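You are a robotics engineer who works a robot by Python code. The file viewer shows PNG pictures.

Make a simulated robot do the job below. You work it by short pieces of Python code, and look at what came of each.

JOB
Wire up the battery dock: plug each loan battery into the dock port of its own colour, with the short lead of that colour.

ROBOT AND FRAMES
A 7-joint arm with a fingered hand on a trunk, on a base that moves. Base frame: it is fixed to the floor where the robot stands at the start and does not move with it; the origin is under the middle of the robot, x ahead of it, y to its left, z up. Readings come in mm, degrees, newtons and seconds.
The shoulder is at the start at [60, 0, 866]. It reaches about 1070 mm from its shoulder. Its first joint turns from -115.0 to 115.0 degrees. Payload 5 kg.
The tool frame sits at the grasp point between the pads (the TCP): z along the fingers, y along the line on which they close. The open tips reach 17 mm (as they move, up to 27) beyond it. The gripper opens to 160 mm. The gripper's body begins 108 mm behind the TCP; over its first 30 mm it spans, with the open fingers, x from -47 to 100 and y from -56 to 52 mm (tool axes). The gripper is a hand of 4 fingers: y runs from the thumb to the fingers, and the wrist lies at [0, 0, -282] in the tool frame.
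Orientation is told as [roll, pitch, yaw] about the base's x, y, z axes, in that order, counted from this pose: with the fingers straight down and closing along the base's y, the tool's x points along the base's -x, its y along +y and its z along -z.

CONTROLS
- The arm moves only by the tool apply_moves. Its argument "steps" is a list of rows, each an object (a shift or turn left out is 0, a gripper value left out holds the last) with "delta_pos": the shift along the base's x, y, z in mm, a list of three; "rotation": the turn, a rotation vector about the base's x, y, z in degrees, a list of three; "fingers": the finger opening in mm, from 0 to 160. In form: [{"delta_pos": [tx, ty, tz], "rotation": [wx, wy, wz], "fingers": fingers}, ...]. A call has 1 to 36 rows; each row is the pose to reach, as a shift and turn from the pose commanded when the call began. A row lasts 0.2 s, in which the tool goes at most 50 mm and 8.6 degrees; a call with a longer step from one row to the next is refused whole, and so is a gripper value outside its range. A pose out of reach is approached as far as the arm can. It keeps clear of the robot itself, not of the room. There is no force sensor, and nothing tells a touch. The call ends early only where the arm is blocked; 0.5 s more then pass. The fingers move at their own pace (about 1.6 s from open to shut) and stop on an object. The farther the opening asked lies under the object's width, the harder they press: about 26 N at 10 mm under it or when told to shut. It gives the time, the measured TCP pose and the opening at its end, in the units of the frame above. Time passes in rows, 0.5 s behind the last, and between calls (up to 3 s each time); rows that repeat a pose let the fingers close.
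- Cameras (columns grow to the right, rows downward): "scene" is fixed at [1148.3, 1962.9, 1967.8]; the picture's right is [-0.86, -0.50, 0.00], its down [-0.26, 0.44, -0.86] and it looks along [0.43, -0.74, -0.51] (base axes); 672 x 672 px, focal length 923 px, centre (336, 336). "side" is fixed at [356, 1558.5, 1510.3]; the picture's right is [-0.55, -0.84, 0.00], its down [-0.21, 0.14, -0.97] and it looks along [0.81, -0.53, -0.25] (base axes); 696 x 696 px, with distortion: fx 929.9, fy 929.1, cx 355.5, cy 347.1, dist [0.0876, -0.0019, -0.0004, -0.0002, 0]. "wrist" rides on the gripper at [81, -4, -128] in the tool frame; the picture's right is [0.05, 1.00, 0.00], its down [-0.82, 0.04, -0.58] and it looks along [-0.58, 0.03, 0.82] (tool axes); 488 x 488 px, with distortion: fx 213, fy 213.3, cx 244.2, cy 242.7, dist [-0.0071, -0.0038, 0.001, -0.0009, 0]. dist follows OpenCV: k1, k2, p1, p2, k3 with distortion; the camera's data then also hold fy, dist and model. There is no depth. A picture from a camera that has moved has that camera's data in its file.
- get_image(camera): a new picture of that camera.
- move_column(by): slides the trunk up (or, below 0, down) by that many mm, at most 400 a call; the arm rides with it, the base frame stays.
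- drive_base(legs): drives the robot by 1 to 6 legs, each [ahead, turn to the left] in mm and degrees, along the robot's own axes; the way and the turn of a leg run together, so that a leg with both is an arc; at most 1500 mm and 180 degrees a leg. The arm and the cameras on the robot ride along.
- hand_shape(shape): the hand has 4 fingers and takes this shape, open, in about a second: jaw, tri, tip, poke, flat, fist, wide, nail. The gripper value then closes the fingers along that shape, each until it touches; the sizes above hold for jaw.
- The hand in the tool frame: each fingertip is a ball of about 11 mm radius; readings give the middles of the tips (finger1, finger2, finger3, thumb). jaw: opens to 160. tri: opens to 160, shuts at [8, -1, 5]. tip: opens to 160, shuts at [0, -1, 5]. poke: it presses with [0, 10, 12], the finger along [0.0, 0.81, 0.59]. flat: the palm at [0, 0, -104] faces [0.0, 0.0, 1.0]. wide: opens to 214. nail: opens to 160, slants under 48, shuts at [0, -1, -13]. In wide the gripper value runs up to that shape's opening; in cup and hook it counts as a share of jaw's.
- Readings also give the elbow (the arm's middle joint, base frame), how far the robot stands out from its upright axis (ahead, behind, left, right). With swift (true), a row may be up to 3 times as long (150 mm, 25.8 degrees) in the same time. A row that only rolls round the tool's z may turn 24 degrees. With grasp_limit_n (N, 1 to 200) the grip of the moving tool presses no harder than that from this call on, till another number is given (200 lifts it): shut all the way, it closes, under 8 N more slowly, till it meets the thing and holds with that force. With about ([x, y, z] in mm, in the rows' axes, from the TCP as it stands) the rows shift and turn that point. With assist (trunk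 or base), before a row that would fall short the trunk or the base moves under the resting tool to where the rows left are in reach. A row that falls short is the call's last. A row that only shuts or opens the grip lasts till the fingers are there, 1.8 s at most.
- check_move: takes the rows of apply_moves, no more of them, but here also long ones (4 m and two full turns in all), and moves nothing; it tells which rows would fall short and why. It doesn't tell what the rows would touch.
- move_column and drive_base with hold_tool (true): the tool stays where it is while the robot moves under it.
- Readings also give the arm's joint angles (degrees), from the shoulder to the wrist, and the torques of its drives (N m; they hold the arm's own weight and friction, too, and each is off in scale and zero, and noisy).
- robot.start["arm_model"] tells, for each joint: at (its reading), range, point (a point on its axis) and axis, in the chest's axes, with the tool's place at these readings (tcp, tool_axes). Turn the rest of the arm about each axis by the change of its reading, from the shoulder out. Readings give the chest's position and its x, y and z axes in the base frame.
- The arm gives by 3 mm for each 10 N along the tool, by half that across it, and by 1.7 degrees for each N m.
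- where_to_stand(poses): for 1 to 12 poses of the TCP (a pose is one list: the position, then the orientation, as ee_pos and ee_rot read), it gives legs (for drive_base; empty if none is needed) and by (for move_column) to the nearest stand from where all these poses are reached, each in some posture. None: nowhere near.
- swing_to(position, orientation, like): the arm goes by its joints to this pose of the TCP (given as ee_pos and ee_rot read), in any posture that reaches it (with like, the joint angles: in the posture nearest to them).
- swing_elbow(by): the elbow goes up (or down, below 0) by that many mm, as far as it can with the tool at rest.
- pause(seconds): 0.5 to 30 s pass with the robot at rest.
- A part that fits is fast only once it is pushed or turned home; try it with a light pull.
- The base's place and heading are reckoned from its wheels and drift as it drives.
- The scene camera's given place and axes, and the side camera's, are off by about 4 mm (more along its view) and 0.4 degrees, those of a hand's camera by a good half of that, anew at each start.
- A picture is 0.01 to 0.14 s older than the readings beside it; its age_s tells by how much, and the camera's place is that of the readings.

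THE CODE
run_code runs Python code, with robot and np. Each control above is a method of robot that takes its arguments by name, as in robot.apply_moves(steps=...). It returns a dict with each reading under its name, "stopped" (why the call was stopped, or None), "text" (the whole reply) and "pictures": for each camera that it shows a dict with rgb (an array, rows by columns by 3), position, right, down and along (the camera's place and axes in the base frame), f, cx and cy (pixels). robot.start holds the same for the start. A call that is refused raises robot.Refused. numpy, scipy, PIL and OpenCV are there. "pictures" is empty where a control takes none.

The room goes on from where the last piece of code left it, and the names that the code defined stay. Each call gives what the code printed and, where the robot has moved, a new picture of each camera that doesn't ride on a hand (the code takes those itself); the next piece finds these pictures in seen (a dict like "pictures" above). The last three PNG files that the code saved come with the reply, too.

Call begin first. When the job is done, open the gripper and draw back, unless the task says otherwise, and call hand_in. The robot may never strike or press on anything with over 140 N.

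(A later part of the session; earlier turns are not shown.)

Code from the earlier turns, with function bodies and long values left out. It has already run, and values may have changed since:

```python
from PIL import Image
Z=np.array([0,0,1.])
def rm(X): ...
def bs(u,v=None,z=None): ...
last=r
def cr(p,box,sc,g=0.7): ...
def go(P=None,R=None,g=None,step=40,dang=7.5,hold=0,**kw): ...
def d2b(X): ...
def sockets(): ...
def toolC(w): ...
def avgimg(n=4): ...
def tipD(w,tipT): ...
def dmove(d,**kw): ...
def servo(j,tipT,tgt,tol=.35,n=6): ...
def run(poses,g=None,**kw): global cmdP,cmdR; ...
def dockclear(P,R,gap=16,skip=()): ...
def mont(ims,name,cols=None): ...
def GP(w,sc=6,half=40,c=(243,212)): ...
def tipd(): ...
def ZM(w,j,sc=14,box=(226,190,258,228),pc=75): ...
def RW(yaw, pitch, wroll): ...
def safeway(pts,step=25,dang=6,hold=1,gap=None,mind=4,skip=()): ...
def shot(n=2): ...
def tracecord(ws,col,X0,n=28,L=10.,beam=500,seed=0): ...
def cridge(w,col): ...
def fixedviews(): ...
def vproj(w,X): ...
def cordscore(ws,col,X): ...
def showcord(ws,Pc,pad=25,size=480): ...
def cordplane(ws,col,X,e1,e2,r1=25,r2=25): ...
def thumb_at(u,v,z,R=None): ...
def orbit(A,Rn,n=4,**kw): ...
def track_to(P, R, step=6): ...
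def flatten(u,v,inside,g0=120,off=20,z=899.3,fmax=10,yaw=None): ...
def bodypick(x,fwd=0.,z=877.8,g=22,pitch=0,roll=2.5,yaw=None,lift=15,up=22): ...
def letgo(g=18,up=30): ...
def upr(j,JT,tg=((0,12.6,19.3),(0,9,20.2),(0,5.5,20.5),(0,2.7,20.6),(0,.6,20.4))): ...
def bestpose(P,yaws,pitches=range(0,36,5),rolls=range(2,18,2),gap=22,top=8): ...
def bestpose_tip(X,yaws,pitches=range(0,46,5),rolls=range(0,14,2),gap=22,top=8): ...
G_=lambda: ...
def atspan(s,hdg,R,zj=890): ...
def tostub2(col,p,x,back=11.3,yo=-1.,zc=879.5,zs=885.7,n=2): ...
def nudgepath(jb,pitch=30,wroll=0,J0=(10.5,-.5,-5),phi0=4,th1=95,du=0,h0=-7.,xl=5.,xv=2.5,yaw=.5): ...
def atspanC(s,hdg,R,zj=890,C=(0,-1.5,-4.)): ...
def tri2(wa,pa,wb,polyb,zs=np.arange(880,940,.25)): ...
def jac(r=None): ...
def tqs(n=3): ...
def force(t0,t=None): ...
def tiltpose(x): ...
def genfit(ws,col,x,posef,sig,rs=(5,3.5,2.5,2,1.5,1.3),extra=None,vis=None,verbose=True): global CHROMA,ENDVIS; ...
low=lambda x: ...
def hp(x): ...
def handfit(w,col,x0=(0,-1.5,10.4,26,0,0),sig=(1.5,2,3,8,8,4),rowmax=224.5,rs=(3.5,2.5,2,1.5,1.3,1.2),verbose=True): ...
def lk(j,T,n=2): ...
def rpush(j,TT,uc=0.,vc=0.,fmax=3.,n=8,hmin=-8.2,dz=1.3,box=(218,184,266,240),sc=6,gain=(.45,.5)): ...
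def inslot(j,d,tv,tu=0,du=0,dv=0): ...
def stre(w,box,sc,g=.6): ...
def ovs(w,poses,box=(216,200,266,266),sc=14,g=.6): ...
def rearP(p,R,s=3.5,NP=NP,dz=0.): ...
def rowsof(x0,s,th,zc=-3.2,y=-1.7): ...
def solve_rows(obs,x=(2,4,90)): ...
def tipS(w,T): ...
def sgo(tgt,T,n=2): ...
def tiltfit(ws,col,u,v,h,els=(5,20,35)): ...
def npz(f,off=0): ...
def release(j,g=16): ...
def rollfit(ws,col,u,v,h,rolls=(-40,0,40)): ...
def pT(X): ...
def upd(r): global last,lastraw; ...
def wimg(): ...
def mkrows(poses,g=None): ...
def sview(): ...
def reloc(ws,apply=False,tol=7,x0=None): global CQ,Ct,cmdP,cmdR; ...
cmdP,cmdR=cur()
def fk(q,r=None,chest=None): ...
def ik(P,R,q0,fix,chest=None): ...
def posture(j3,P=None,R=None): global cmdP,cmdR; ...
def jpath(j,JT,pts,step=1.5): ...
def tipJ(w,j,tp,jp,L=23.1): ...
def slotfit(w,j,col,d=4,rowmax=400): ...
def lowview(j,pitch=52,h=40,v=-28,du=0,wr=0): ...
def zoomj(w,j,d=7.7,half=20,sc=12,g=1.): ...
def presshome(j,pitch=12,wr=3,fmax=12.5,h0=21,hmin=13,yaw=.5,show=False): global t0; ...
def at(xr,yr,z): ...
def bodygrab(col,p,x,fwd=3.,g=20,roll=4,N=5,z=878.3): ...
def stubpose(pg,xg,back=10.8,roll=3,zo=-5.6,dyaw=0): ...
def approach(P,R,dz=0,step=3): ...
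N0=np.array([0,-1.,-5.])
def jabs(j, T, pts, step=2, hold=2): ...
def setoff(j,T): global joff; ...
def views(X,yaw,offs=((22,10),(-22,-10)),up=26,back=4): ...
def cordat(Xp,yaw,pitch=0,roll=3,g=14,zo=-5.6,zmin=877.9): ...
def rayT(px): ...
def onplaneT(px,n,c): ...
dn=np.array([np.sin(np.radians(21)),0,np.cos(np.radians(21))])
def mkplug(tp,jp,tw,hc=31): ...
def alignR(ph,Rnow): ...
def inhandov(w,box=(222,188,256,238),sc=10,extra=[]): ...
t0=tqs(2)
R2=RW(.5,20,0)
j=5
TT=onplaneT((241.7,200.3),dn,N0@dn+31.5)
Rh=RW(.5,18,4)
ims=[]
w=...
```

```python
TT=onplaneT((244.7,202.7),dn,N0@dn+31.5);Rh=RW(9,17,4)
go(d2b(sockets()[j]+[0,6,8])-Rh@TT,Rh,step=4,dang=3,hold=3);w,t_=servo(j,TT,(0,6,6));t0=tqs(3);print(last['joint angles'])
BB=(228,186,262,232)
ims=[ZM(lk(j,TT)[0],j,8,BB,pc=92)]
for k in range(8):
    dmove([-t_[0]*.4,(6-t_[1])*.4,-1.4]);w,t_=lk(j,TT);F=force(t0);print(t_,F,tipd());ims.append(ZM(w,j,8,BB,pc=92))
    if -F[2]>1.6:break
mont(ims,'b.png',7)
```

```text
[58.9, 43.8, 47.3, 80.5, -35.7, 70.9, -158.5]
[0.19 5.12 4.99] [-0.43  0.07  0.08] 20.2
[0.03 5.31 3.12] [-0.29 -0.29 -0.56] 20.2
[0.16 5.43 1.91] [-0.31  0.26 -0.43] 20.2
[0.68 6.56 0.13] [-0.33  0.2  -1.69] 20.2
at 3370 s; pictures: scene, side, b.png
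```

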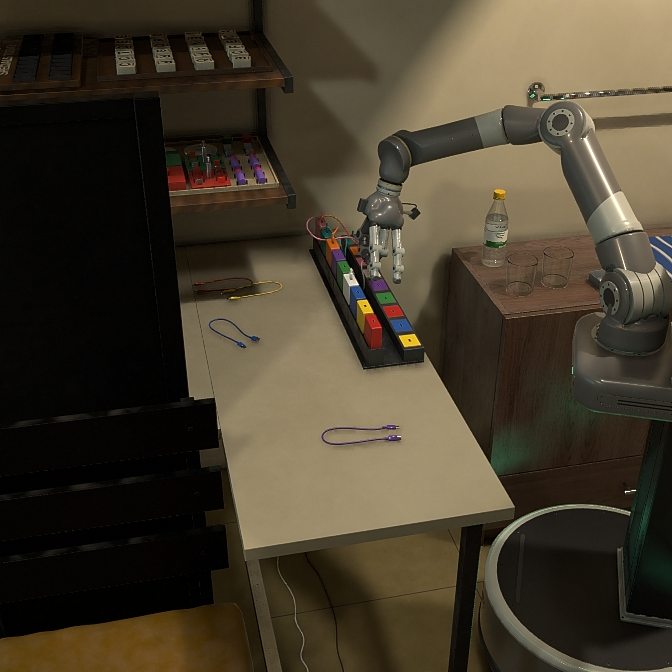

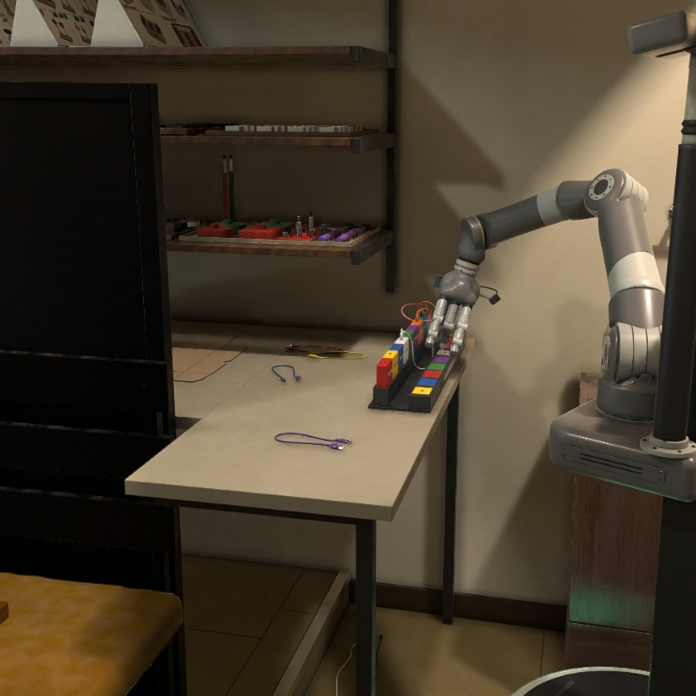

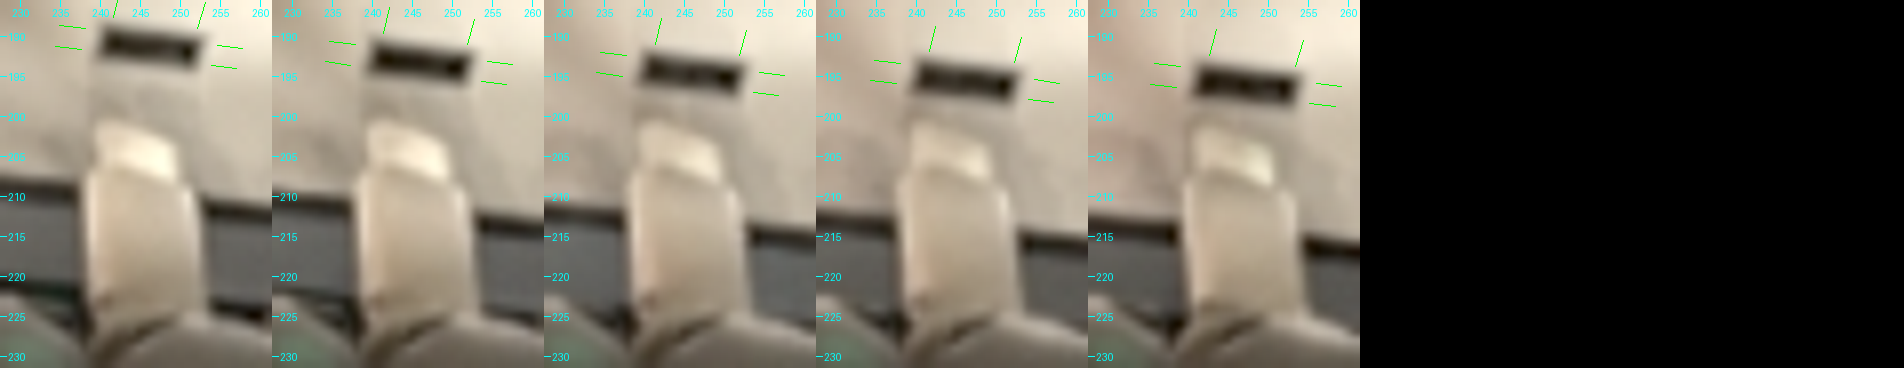

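```python
Pm,Rm=toolC(w);dnw=Rm.T@(-Z)
TT=onplaneT((245,203.3),dnw,TT@dnw+.8);JT=onplaneT((246,224.3),dnw,TT@dnw-23.1);print(TT,JT,tipD(w,JT)-tipD(w,TT))
dmove([0,0,5]);X=cmdP+cmdR@JT;Rh=RW(2,17,5);go(X-Rh@JT,Rh,dang=3,hold=1);setoff(j,JT)
ims=[];BB=(228,180,262,232)
for pts in ([(0,-8,27),(0,-8,23.3)],[(0,-5,23),(0,-2,22.3),(0,.5,21.6),(0,2.2,21)],[(0,5,21)],[(0,7.5,21)]):
    w,t_=jabs(j,JT,pts,1.3,2);print(t_,tipd());ims.append(ZM(w,j,9,BB,pc=92))
mont(ims,'b.png',7)
```

```text
[10.62  0.89 25.46] [4.63 1.83 3.13] [ 0.74 -0.91 23.1 ]
joff [-0.24 -0.01  0.78] [-0.15  6.77 27.24]
[ 0.51 -7.52 23.5 ] 20.2
[ 0.26  1.9  21.33] 20.2
[ 0.94  4.95 20.71] 20.2
[ 0.46  7.54 20.54] 20.2
at 3380 s; pictures: scene, side, b.png
```

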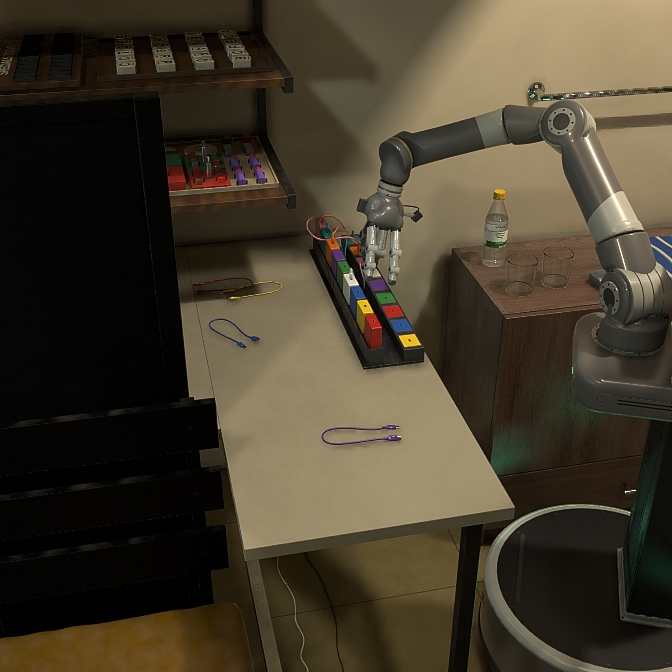

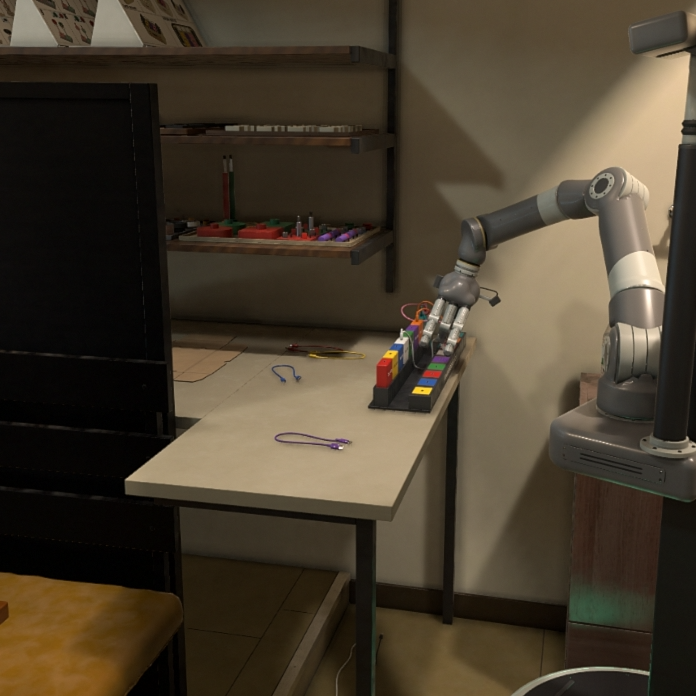

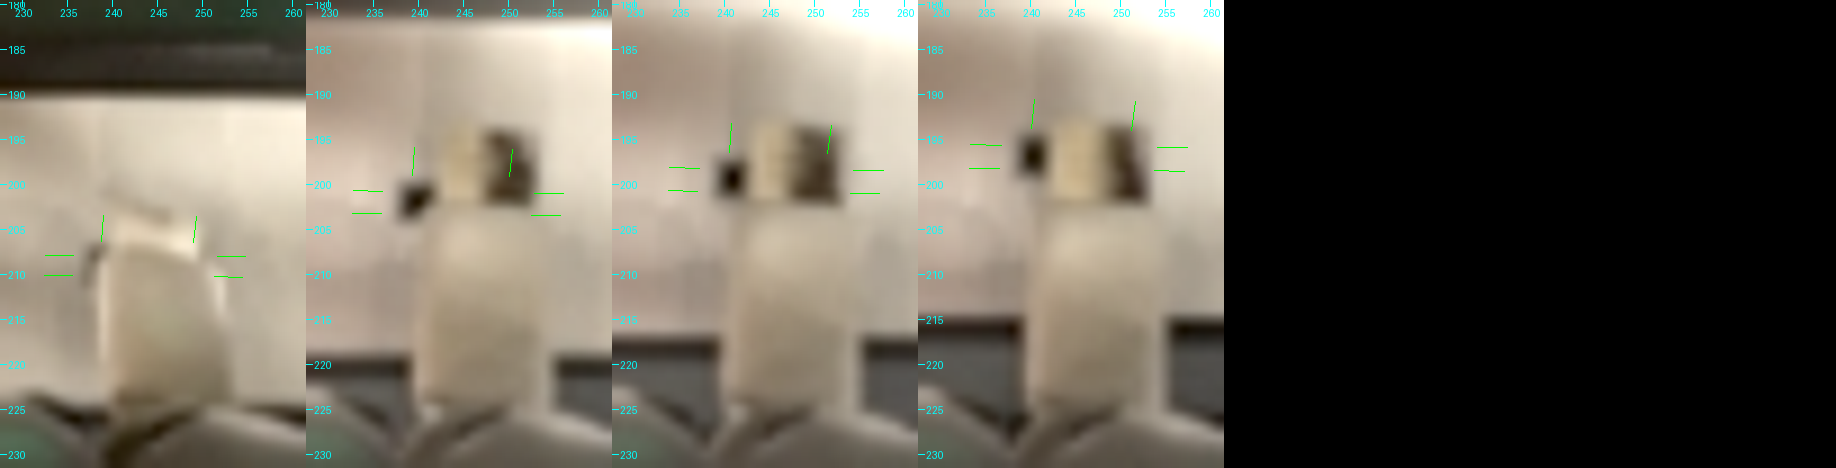

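```python
ims=[]
for pts in ([(2.2,8.5,21)],[(1.9,10,21)],[(1.6,11.2,20.8)]):
    w,t_=jabs(j,JT,pts,1.,2);print(t_,tipd());ims.append(ZM(w,j,11,BB,pc=92))
mont(ims,'b.png',7)
```

```text
[ 2.34  9.45 20.76] 20.2
[ 2.32  9.45 20.71] 20.2
[ 2.19 11.01 21.44] 20.2
at 3384 s; pictures: scene, side, b.png
```

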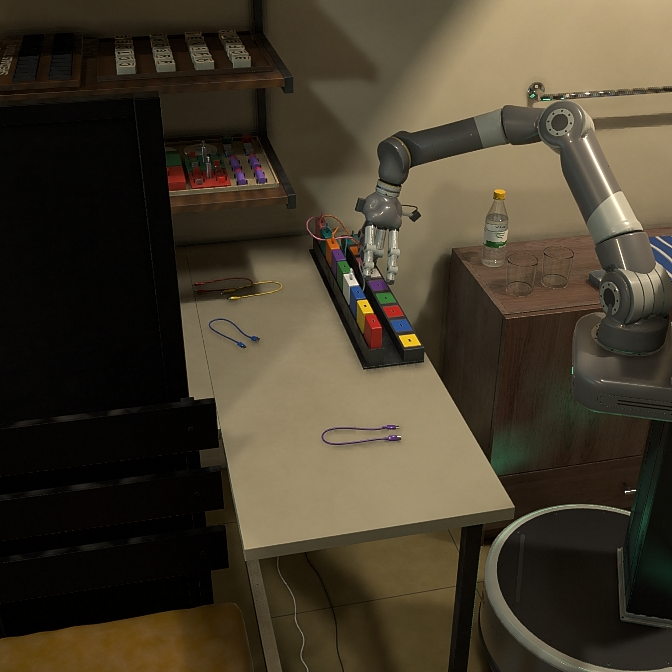

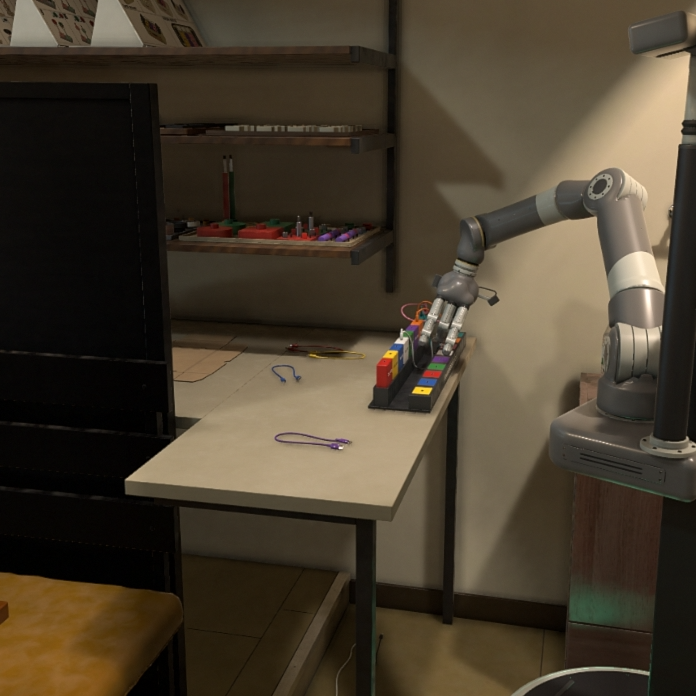

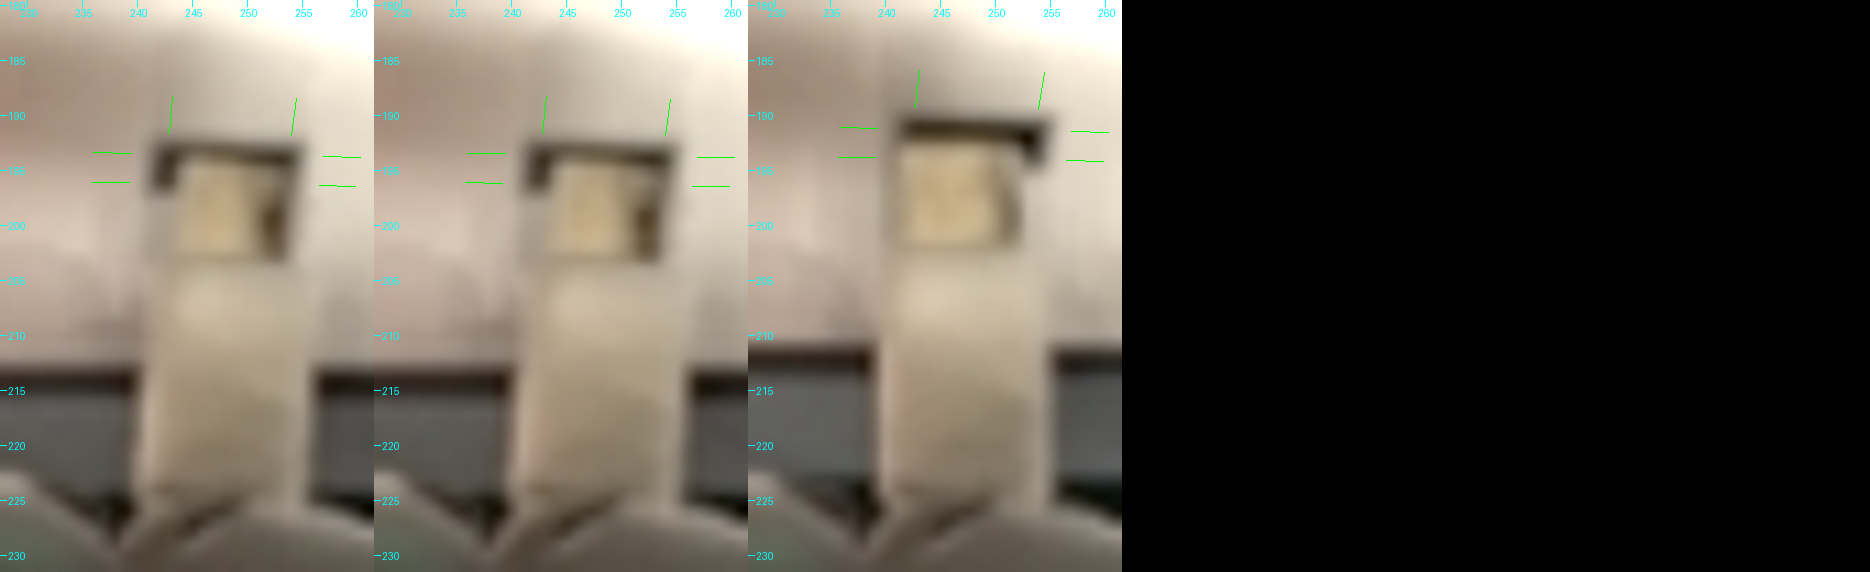

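```python
ims=[];BB=(228,184,264,236);t0=tqs(2)
for pts in ([(1.2,8,21)],[(1,5,21.1)],[(.9,2.5,21.1)],[(.8,.2,21)]):
    w,t_=jabs(j,JT,pts,1.,1);F=force(t0);print(t_,F,tipd());ims.append(ZM(w,j,9,BB,pc=92))
    if np.linalg.norm(F)>4.5:break
w=shot(4);mont(ims+[ovs(w,[inslot(j,1.7,0,0)],box=BB,sc=9,g=1.2)],'b.png',7)
```

```text
[ 1.78  8.13 21.01] [-0.26 -0.    0.5 ] 20.2
[ 1.94  5.53 21.76] [-0.48 -0.11 -0.14] 20.2
[ 1.06  2.82 22.48] [-0.05  0.09  0.26] 20.2
[ 1.02  0.18 22.04] [ 0.01 -0.19 -0.95] 20.2
at 3392 s; pictures: scene, side, b.png
```

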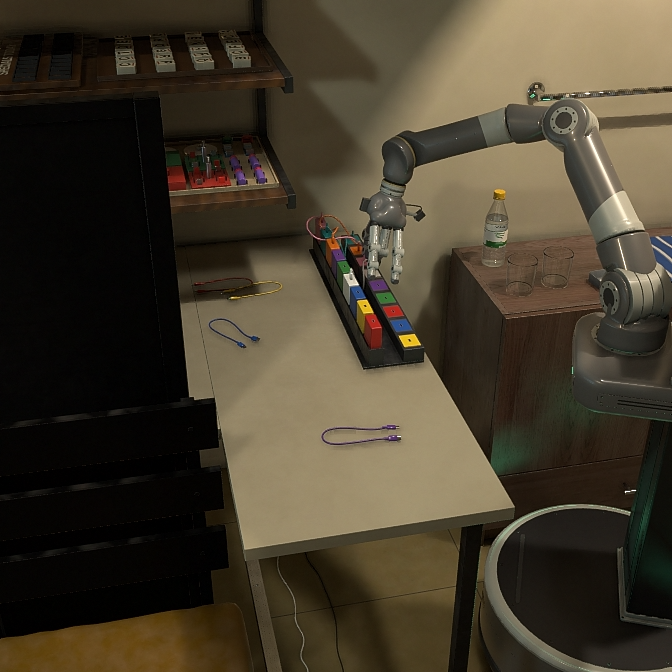

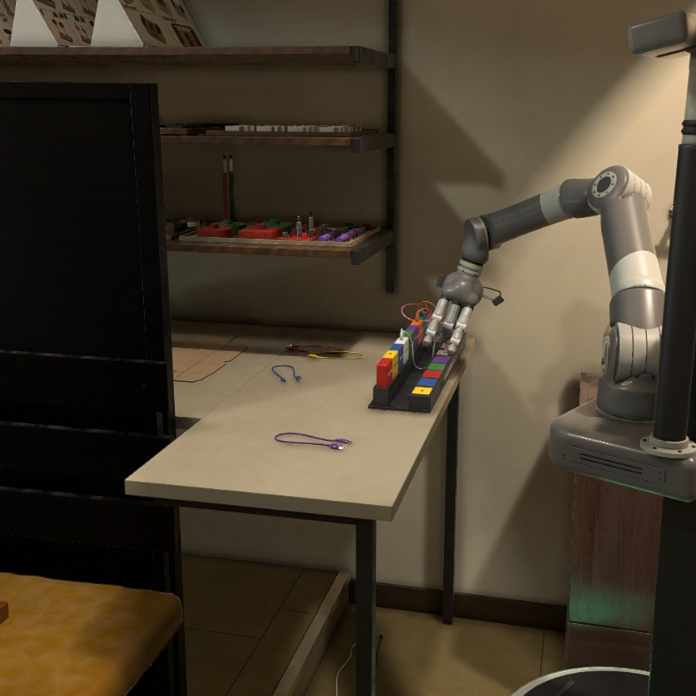

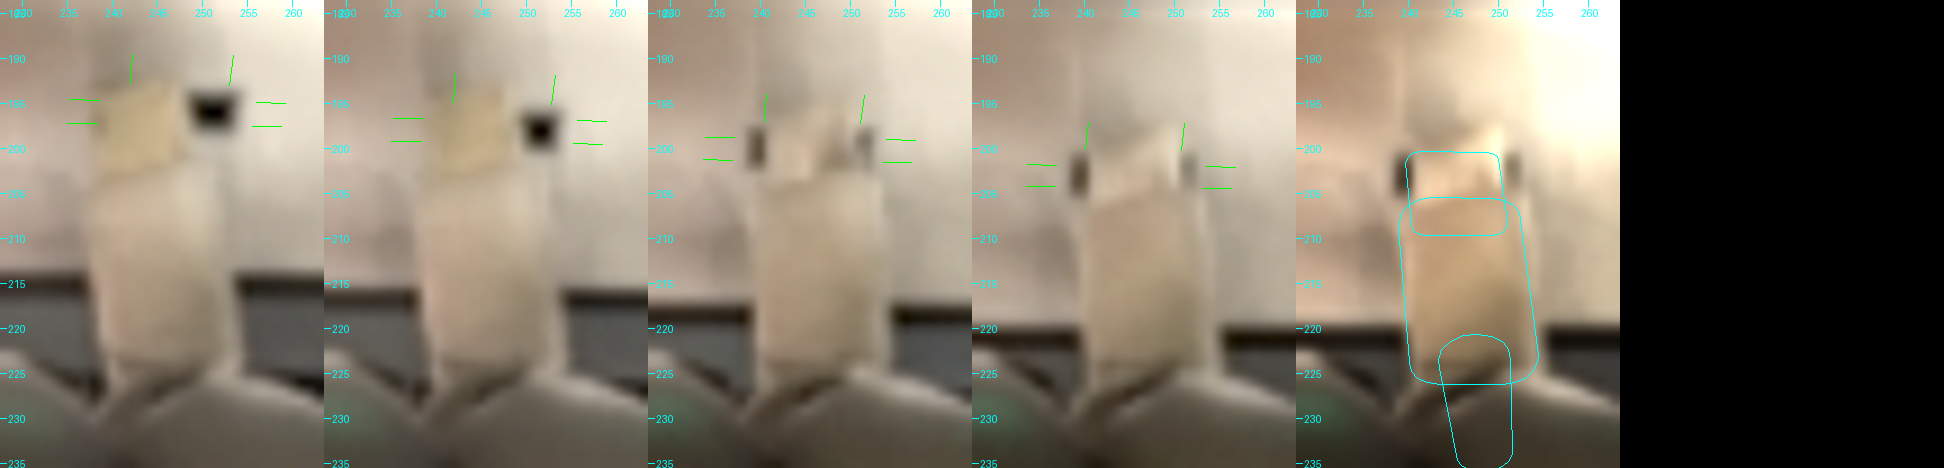

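```python
ims=[];BB=(230,184,262,228)
for pts in ([(1,0,26),(1,-6,26),(1,-6,23.3)],[(1,-3,23),(1,0,22.3),(1,3,21.3),(1,5,21.2)],[(1.2,7.5,21.2)],[(1.2,8.8,21.2)]):
    w,t_=jabs(j,JT,pts,1.3,2);print(t_,tipd());ims.append(ZM(w,j,11,BB,pc=92))
mont(ims,'b.png',7)
```

```text
[ 0.13 -5.95 23.79] 20.2
[ 1.35  4.88 21.26] 20.2
[ 2.05  7.18 21.45] 20.2
[ 2.22  8.63 21.55] 20.2
at 3399 s; pictures: scene, side, b.png
```

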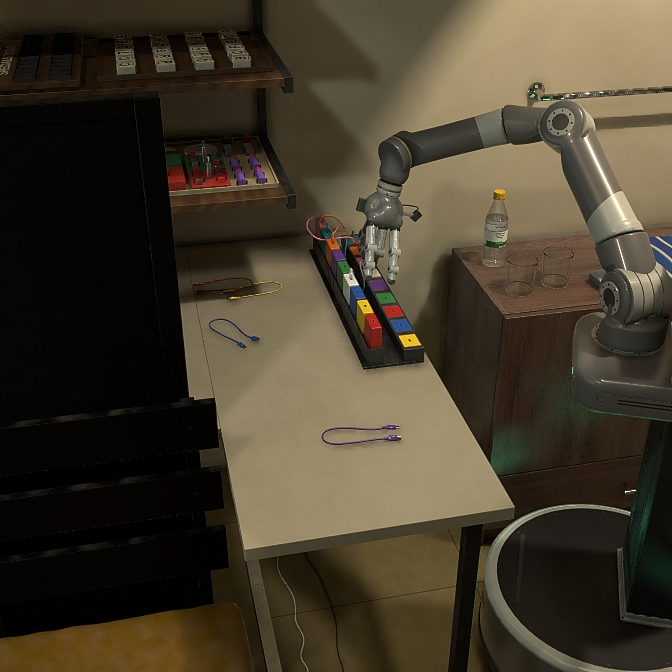

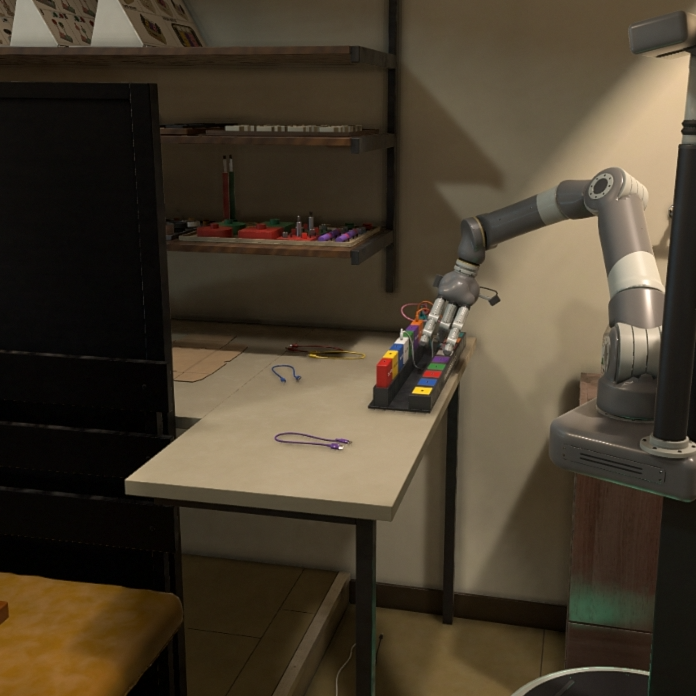

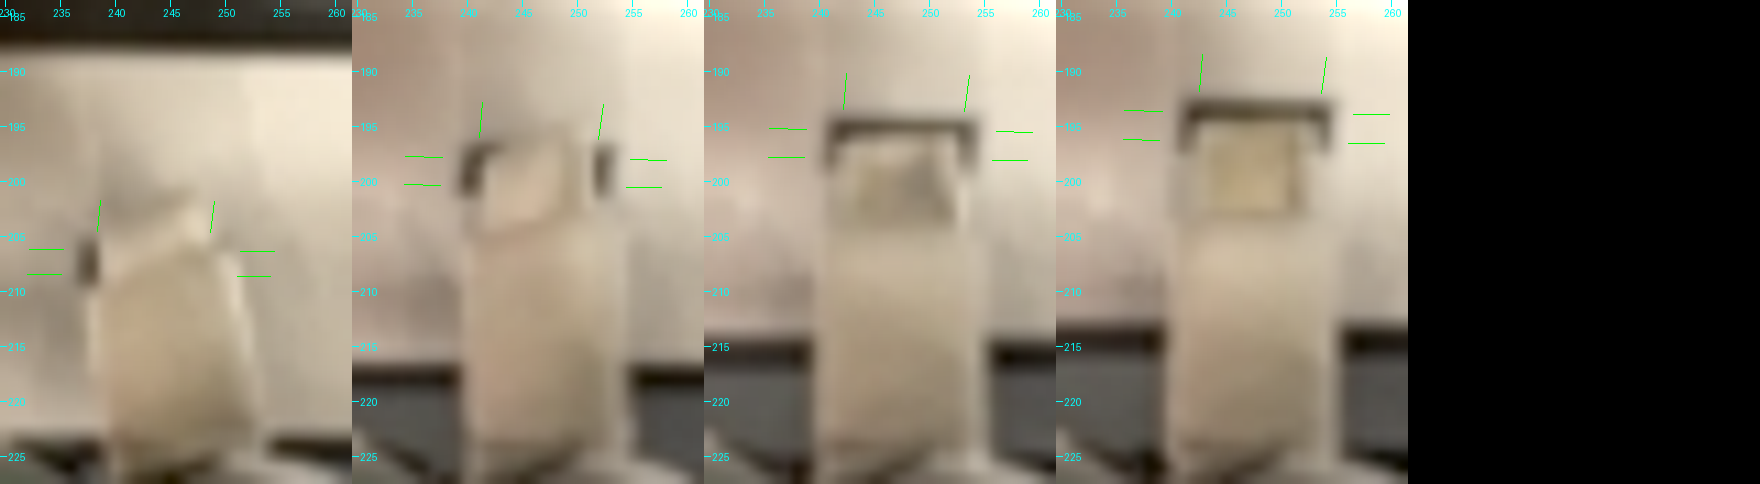

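```python
import time, inspect
print(j, JT, joff)
w=avgimg(2)
ovs(w,[inslot(j,1.7,0,0)],box=(228,184,264,236))
```

```text
5 [4.63 1.83 3.13] [-0.17  0.17  0.78]
at 3399 s; pictures: none, as the robot has not moved
```

```python
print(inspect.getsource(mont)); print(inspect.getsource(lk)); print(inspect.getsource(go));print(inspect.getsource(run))
w=shot(3)
mont([ovs(w,[],box=(228,184,264,236),sc=12),ovs(w,[inslot(j,1.2,22,0)],box=(228,184,264,236),sc=12)])
```

```text
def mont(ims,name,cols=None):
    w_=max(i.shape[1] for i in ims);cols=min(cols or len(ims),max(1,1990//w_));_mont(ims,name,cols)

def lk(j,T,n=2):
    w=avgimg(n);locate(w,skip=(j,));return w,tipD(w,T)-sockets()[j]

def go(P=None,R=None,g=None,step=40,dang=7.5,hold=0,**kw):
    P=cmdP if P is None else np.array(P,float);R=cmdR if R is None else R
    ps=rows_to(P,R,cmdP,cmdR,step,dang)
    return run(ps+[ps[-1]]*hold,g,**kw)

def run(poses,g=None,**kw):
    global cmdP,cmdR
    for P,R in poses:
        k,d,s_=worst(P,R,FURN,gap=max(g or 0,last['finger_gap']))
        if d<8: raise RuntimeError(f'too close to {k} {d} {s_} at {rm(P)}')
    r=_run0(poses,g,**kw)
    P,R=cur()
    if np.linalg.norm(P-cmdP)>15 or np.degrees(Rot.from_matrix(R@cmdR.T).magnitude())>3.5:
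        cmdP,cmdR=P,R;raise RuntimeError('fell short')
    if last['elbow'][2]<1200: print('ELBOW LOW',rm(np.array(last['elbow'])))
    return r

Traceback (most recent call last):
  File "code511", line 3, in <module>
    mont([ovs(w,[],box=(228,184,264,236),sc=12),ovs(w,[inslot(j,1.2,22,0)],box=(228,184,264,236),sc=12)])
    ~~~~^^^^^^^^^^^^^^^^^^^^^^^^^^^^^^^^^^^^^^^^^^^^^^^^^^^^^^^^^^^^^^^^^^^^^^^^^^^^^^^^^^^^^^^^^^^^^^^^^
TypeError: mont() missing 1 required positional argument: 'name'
at 3399 s; pictures: none, as the robot has not moved
```

```python
mont([ovs(w,[],box=(228,184,264,236),sc=12),ovs(w,[inslot(j,1.2,22,0)],box=(228,184,264,236),sc=12)],'a.png')
print(lk(j,JT)[1])
```

```text
[ 2.23  8.63 21.55]
at 3399 s; pictures: a.png
```

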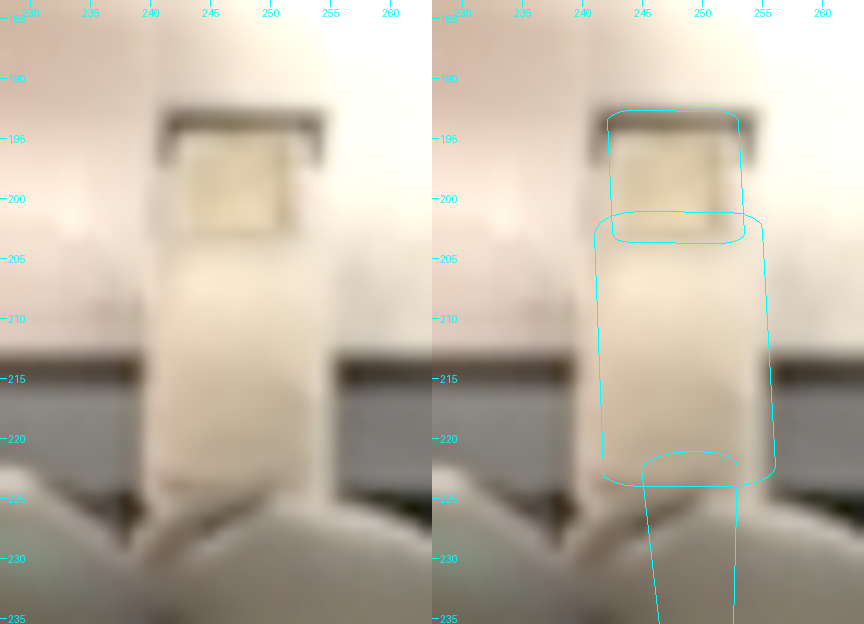

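```python
t0=tqs(3);ims=[]
for q in [(1.1,7,20.4),(1.0,4.5,20.3)]:
    w,t_=jabs(j,JT,[q]);print(t_,force(t0),tipd());ims.append(ovs(w,[],box=(228,184,264,236),sc=12))
mont(ims,'a.png')
```

```text
[ 1.56  7.   20.8 ] [-0.17 -1.14 -0.46] 20.2
[ 1.21  4.1  20.68] [-0.2  -0.93 -1.24] 20.2
at 3401 s; pictures: scene, side, a.png
```

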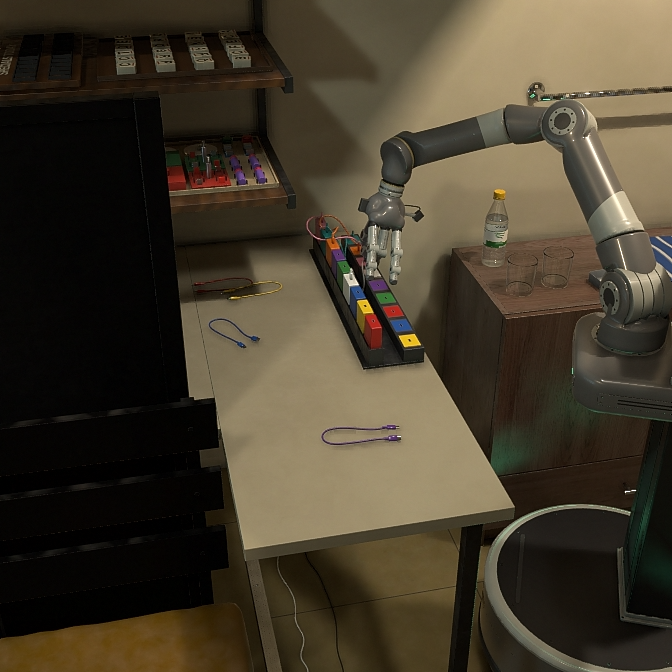

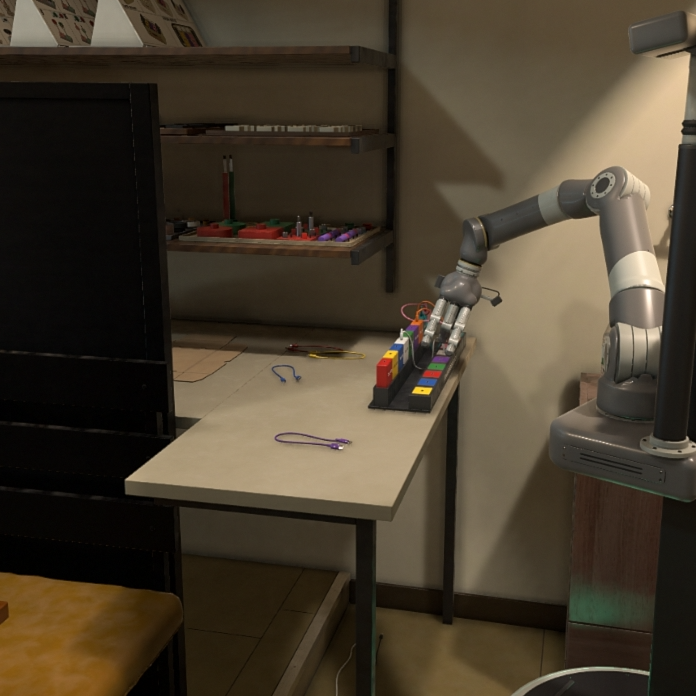

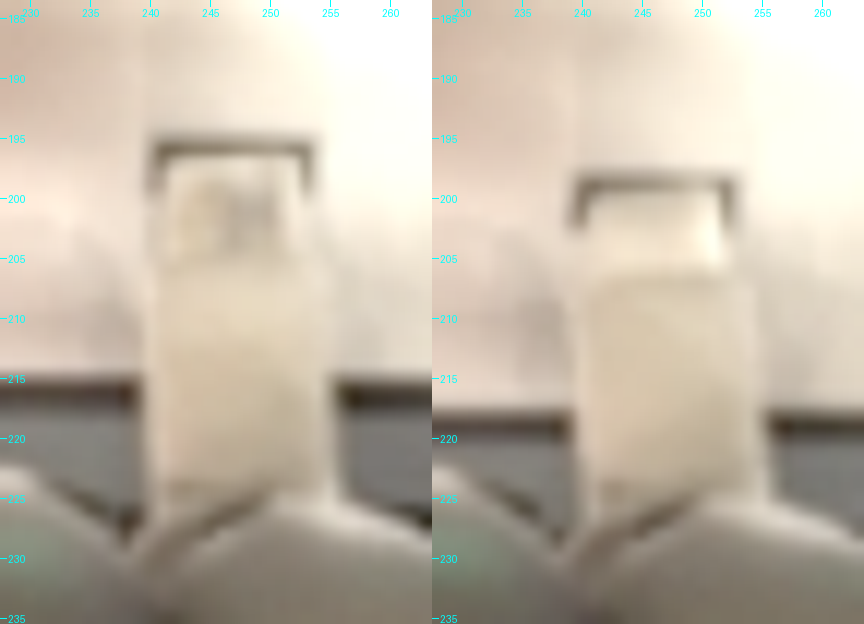

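```python
ims=[]
for q in [(1.0,2.3,20.2),(0.9,.6,20.1)]:
    w,t_=jabs(j,JT,[q]);print(t_,force(t0),tipd());ims.append(ovs(w,[],box=(228,184,264,236),sc=12))
ims.append(ovs(w,[inslot(j,2.2,0,0)],box=(228,184,264,236),sc=12))
mont(ims,'a.png')
```

```text
[ 1.11  2.34 21.39] [ 0.07 -0.78 -1.05] 20.2
[ 0.88  0.72 21.33] [-0.01 -0.36 -1.46] 20.2
at 3403 s; pictures: scene, side, a.png
```

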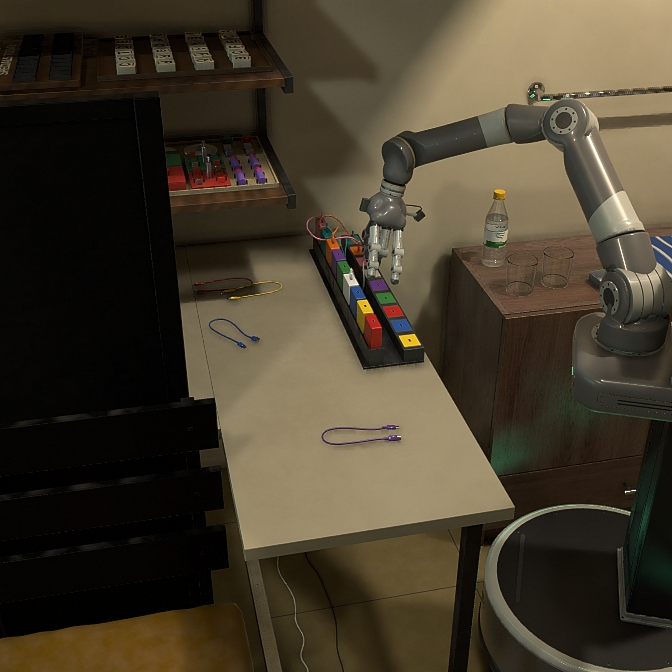

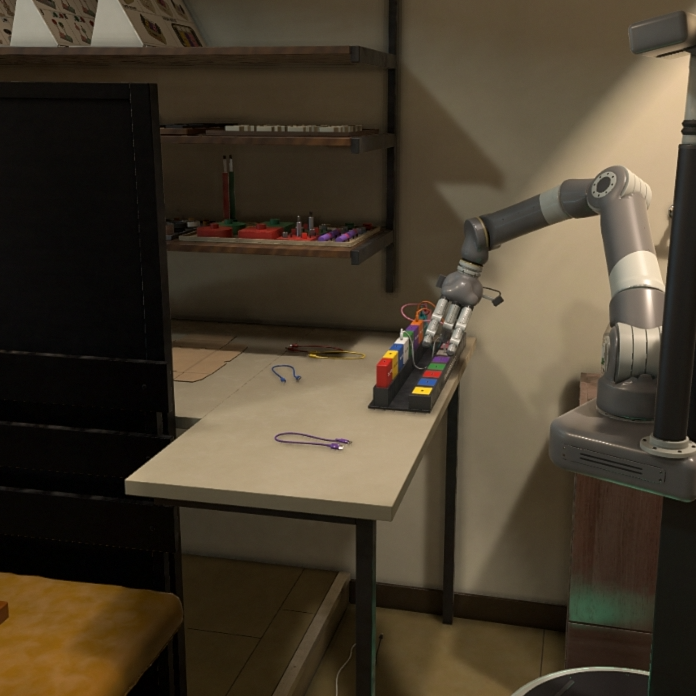

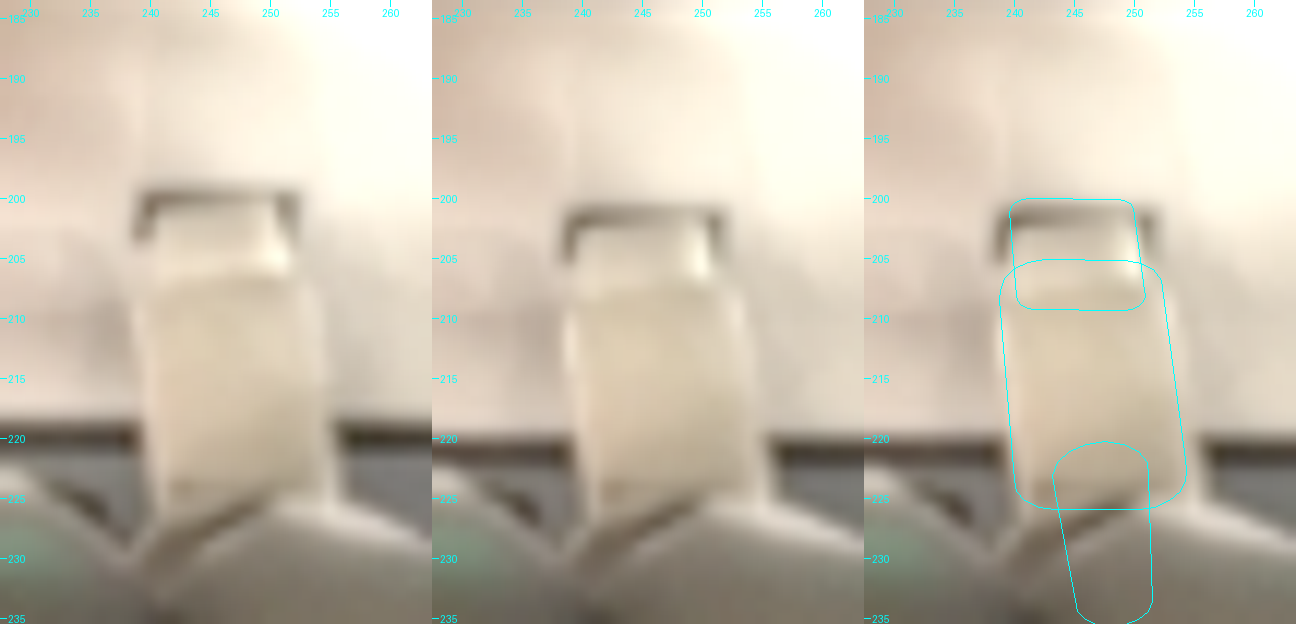

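```python
ims=rpush(j,JT,.8,.4,fmax=11,hmin=12.3,n=10)
mont(ims,'a.png',5)
```

```text
[ 0.96  0.81 20.23] [-0.11 -0.94 -1.79] 20.2
[ 0.98 -0.4  19.81] [-0.26 -0.39 -3.34] 20.7
[ 1.18  0.51 19.45] [ 0.4  -0.32 -5.71] 20.7
[ 0.66  0.41 19.04] [-0.35 -0.8  -6.48] 20.9
[ 0.34  1.12 17.55] [-0.3  -1.5  -5.67] 20.9
[ 0.79  0.46 16.57] [-0.67 -2.05 -6.63] 20.9
[ 1.22  0.31 16.11] [-0.76 -1.3  -7.63] 20.9
[ 1.04  0.39 15.18] [-1.02 -0.86 -9.02] 20.4
[ 0.84  0.54 14.65] [ -0.68  -0.55 -10.41] 20.4
[ 0.42  0.52 13.65] [ -0.77  -1.2  -10.18] 18.5
at 3410 s; pictures: scene, side, a.png
```

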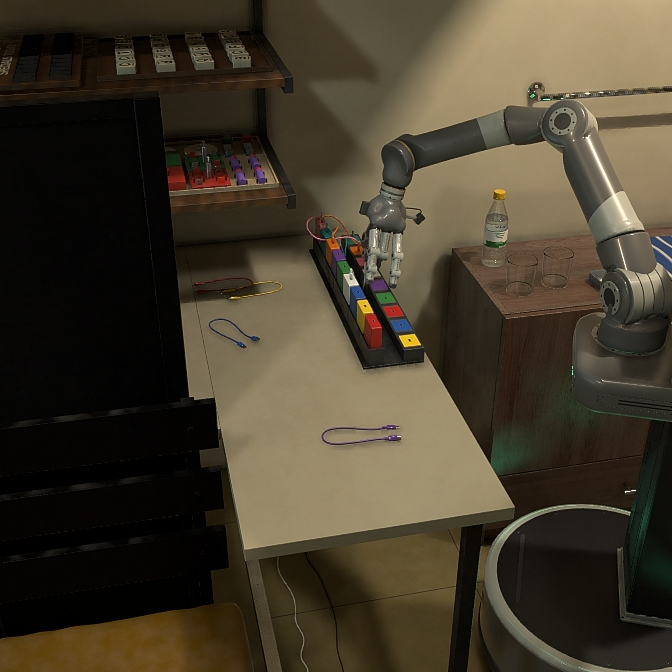

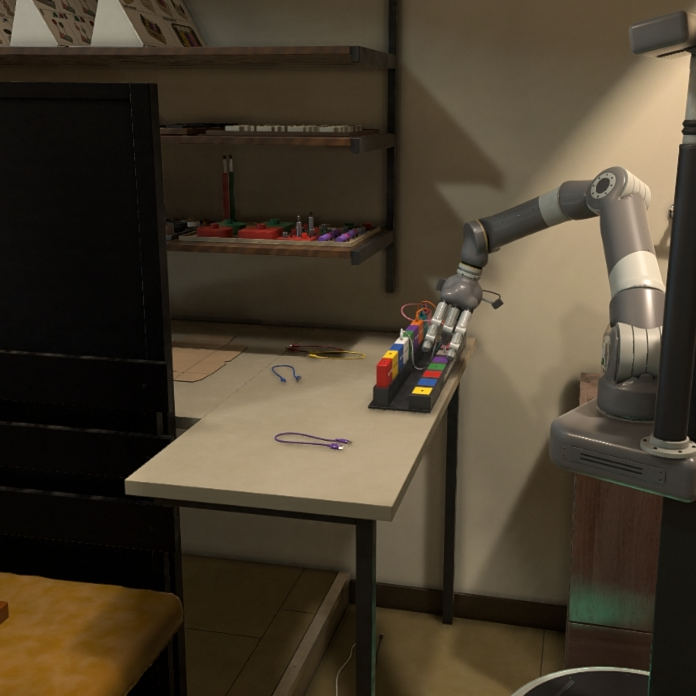

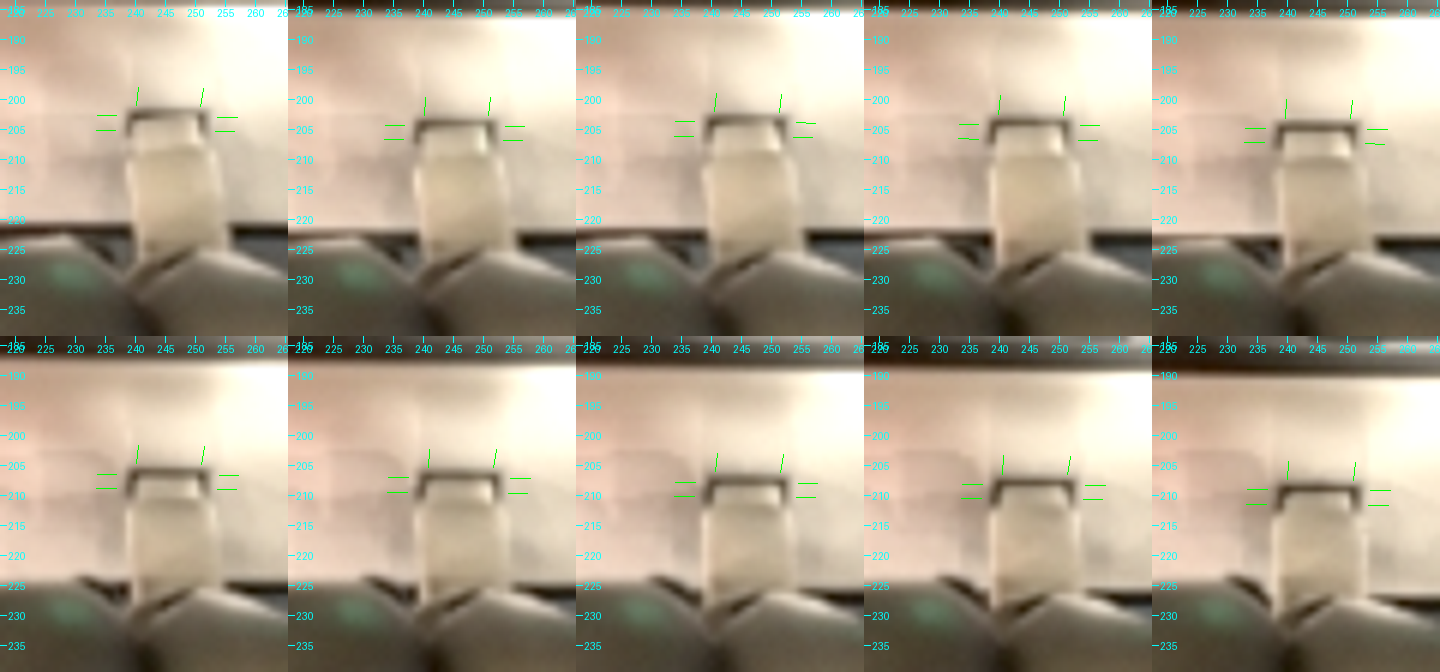

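```python
im=release(j)
mont([im]+zoomj(w if False else shot(4),j,d=4.5),'a.png')
print(cmdR is not None, rm(cmdP))
```

```text
left [-0.34  0.24 -2.13]
True [1306.44 1605.24  952.33]
at 3416 s; pictures: scene, side, a.png
```

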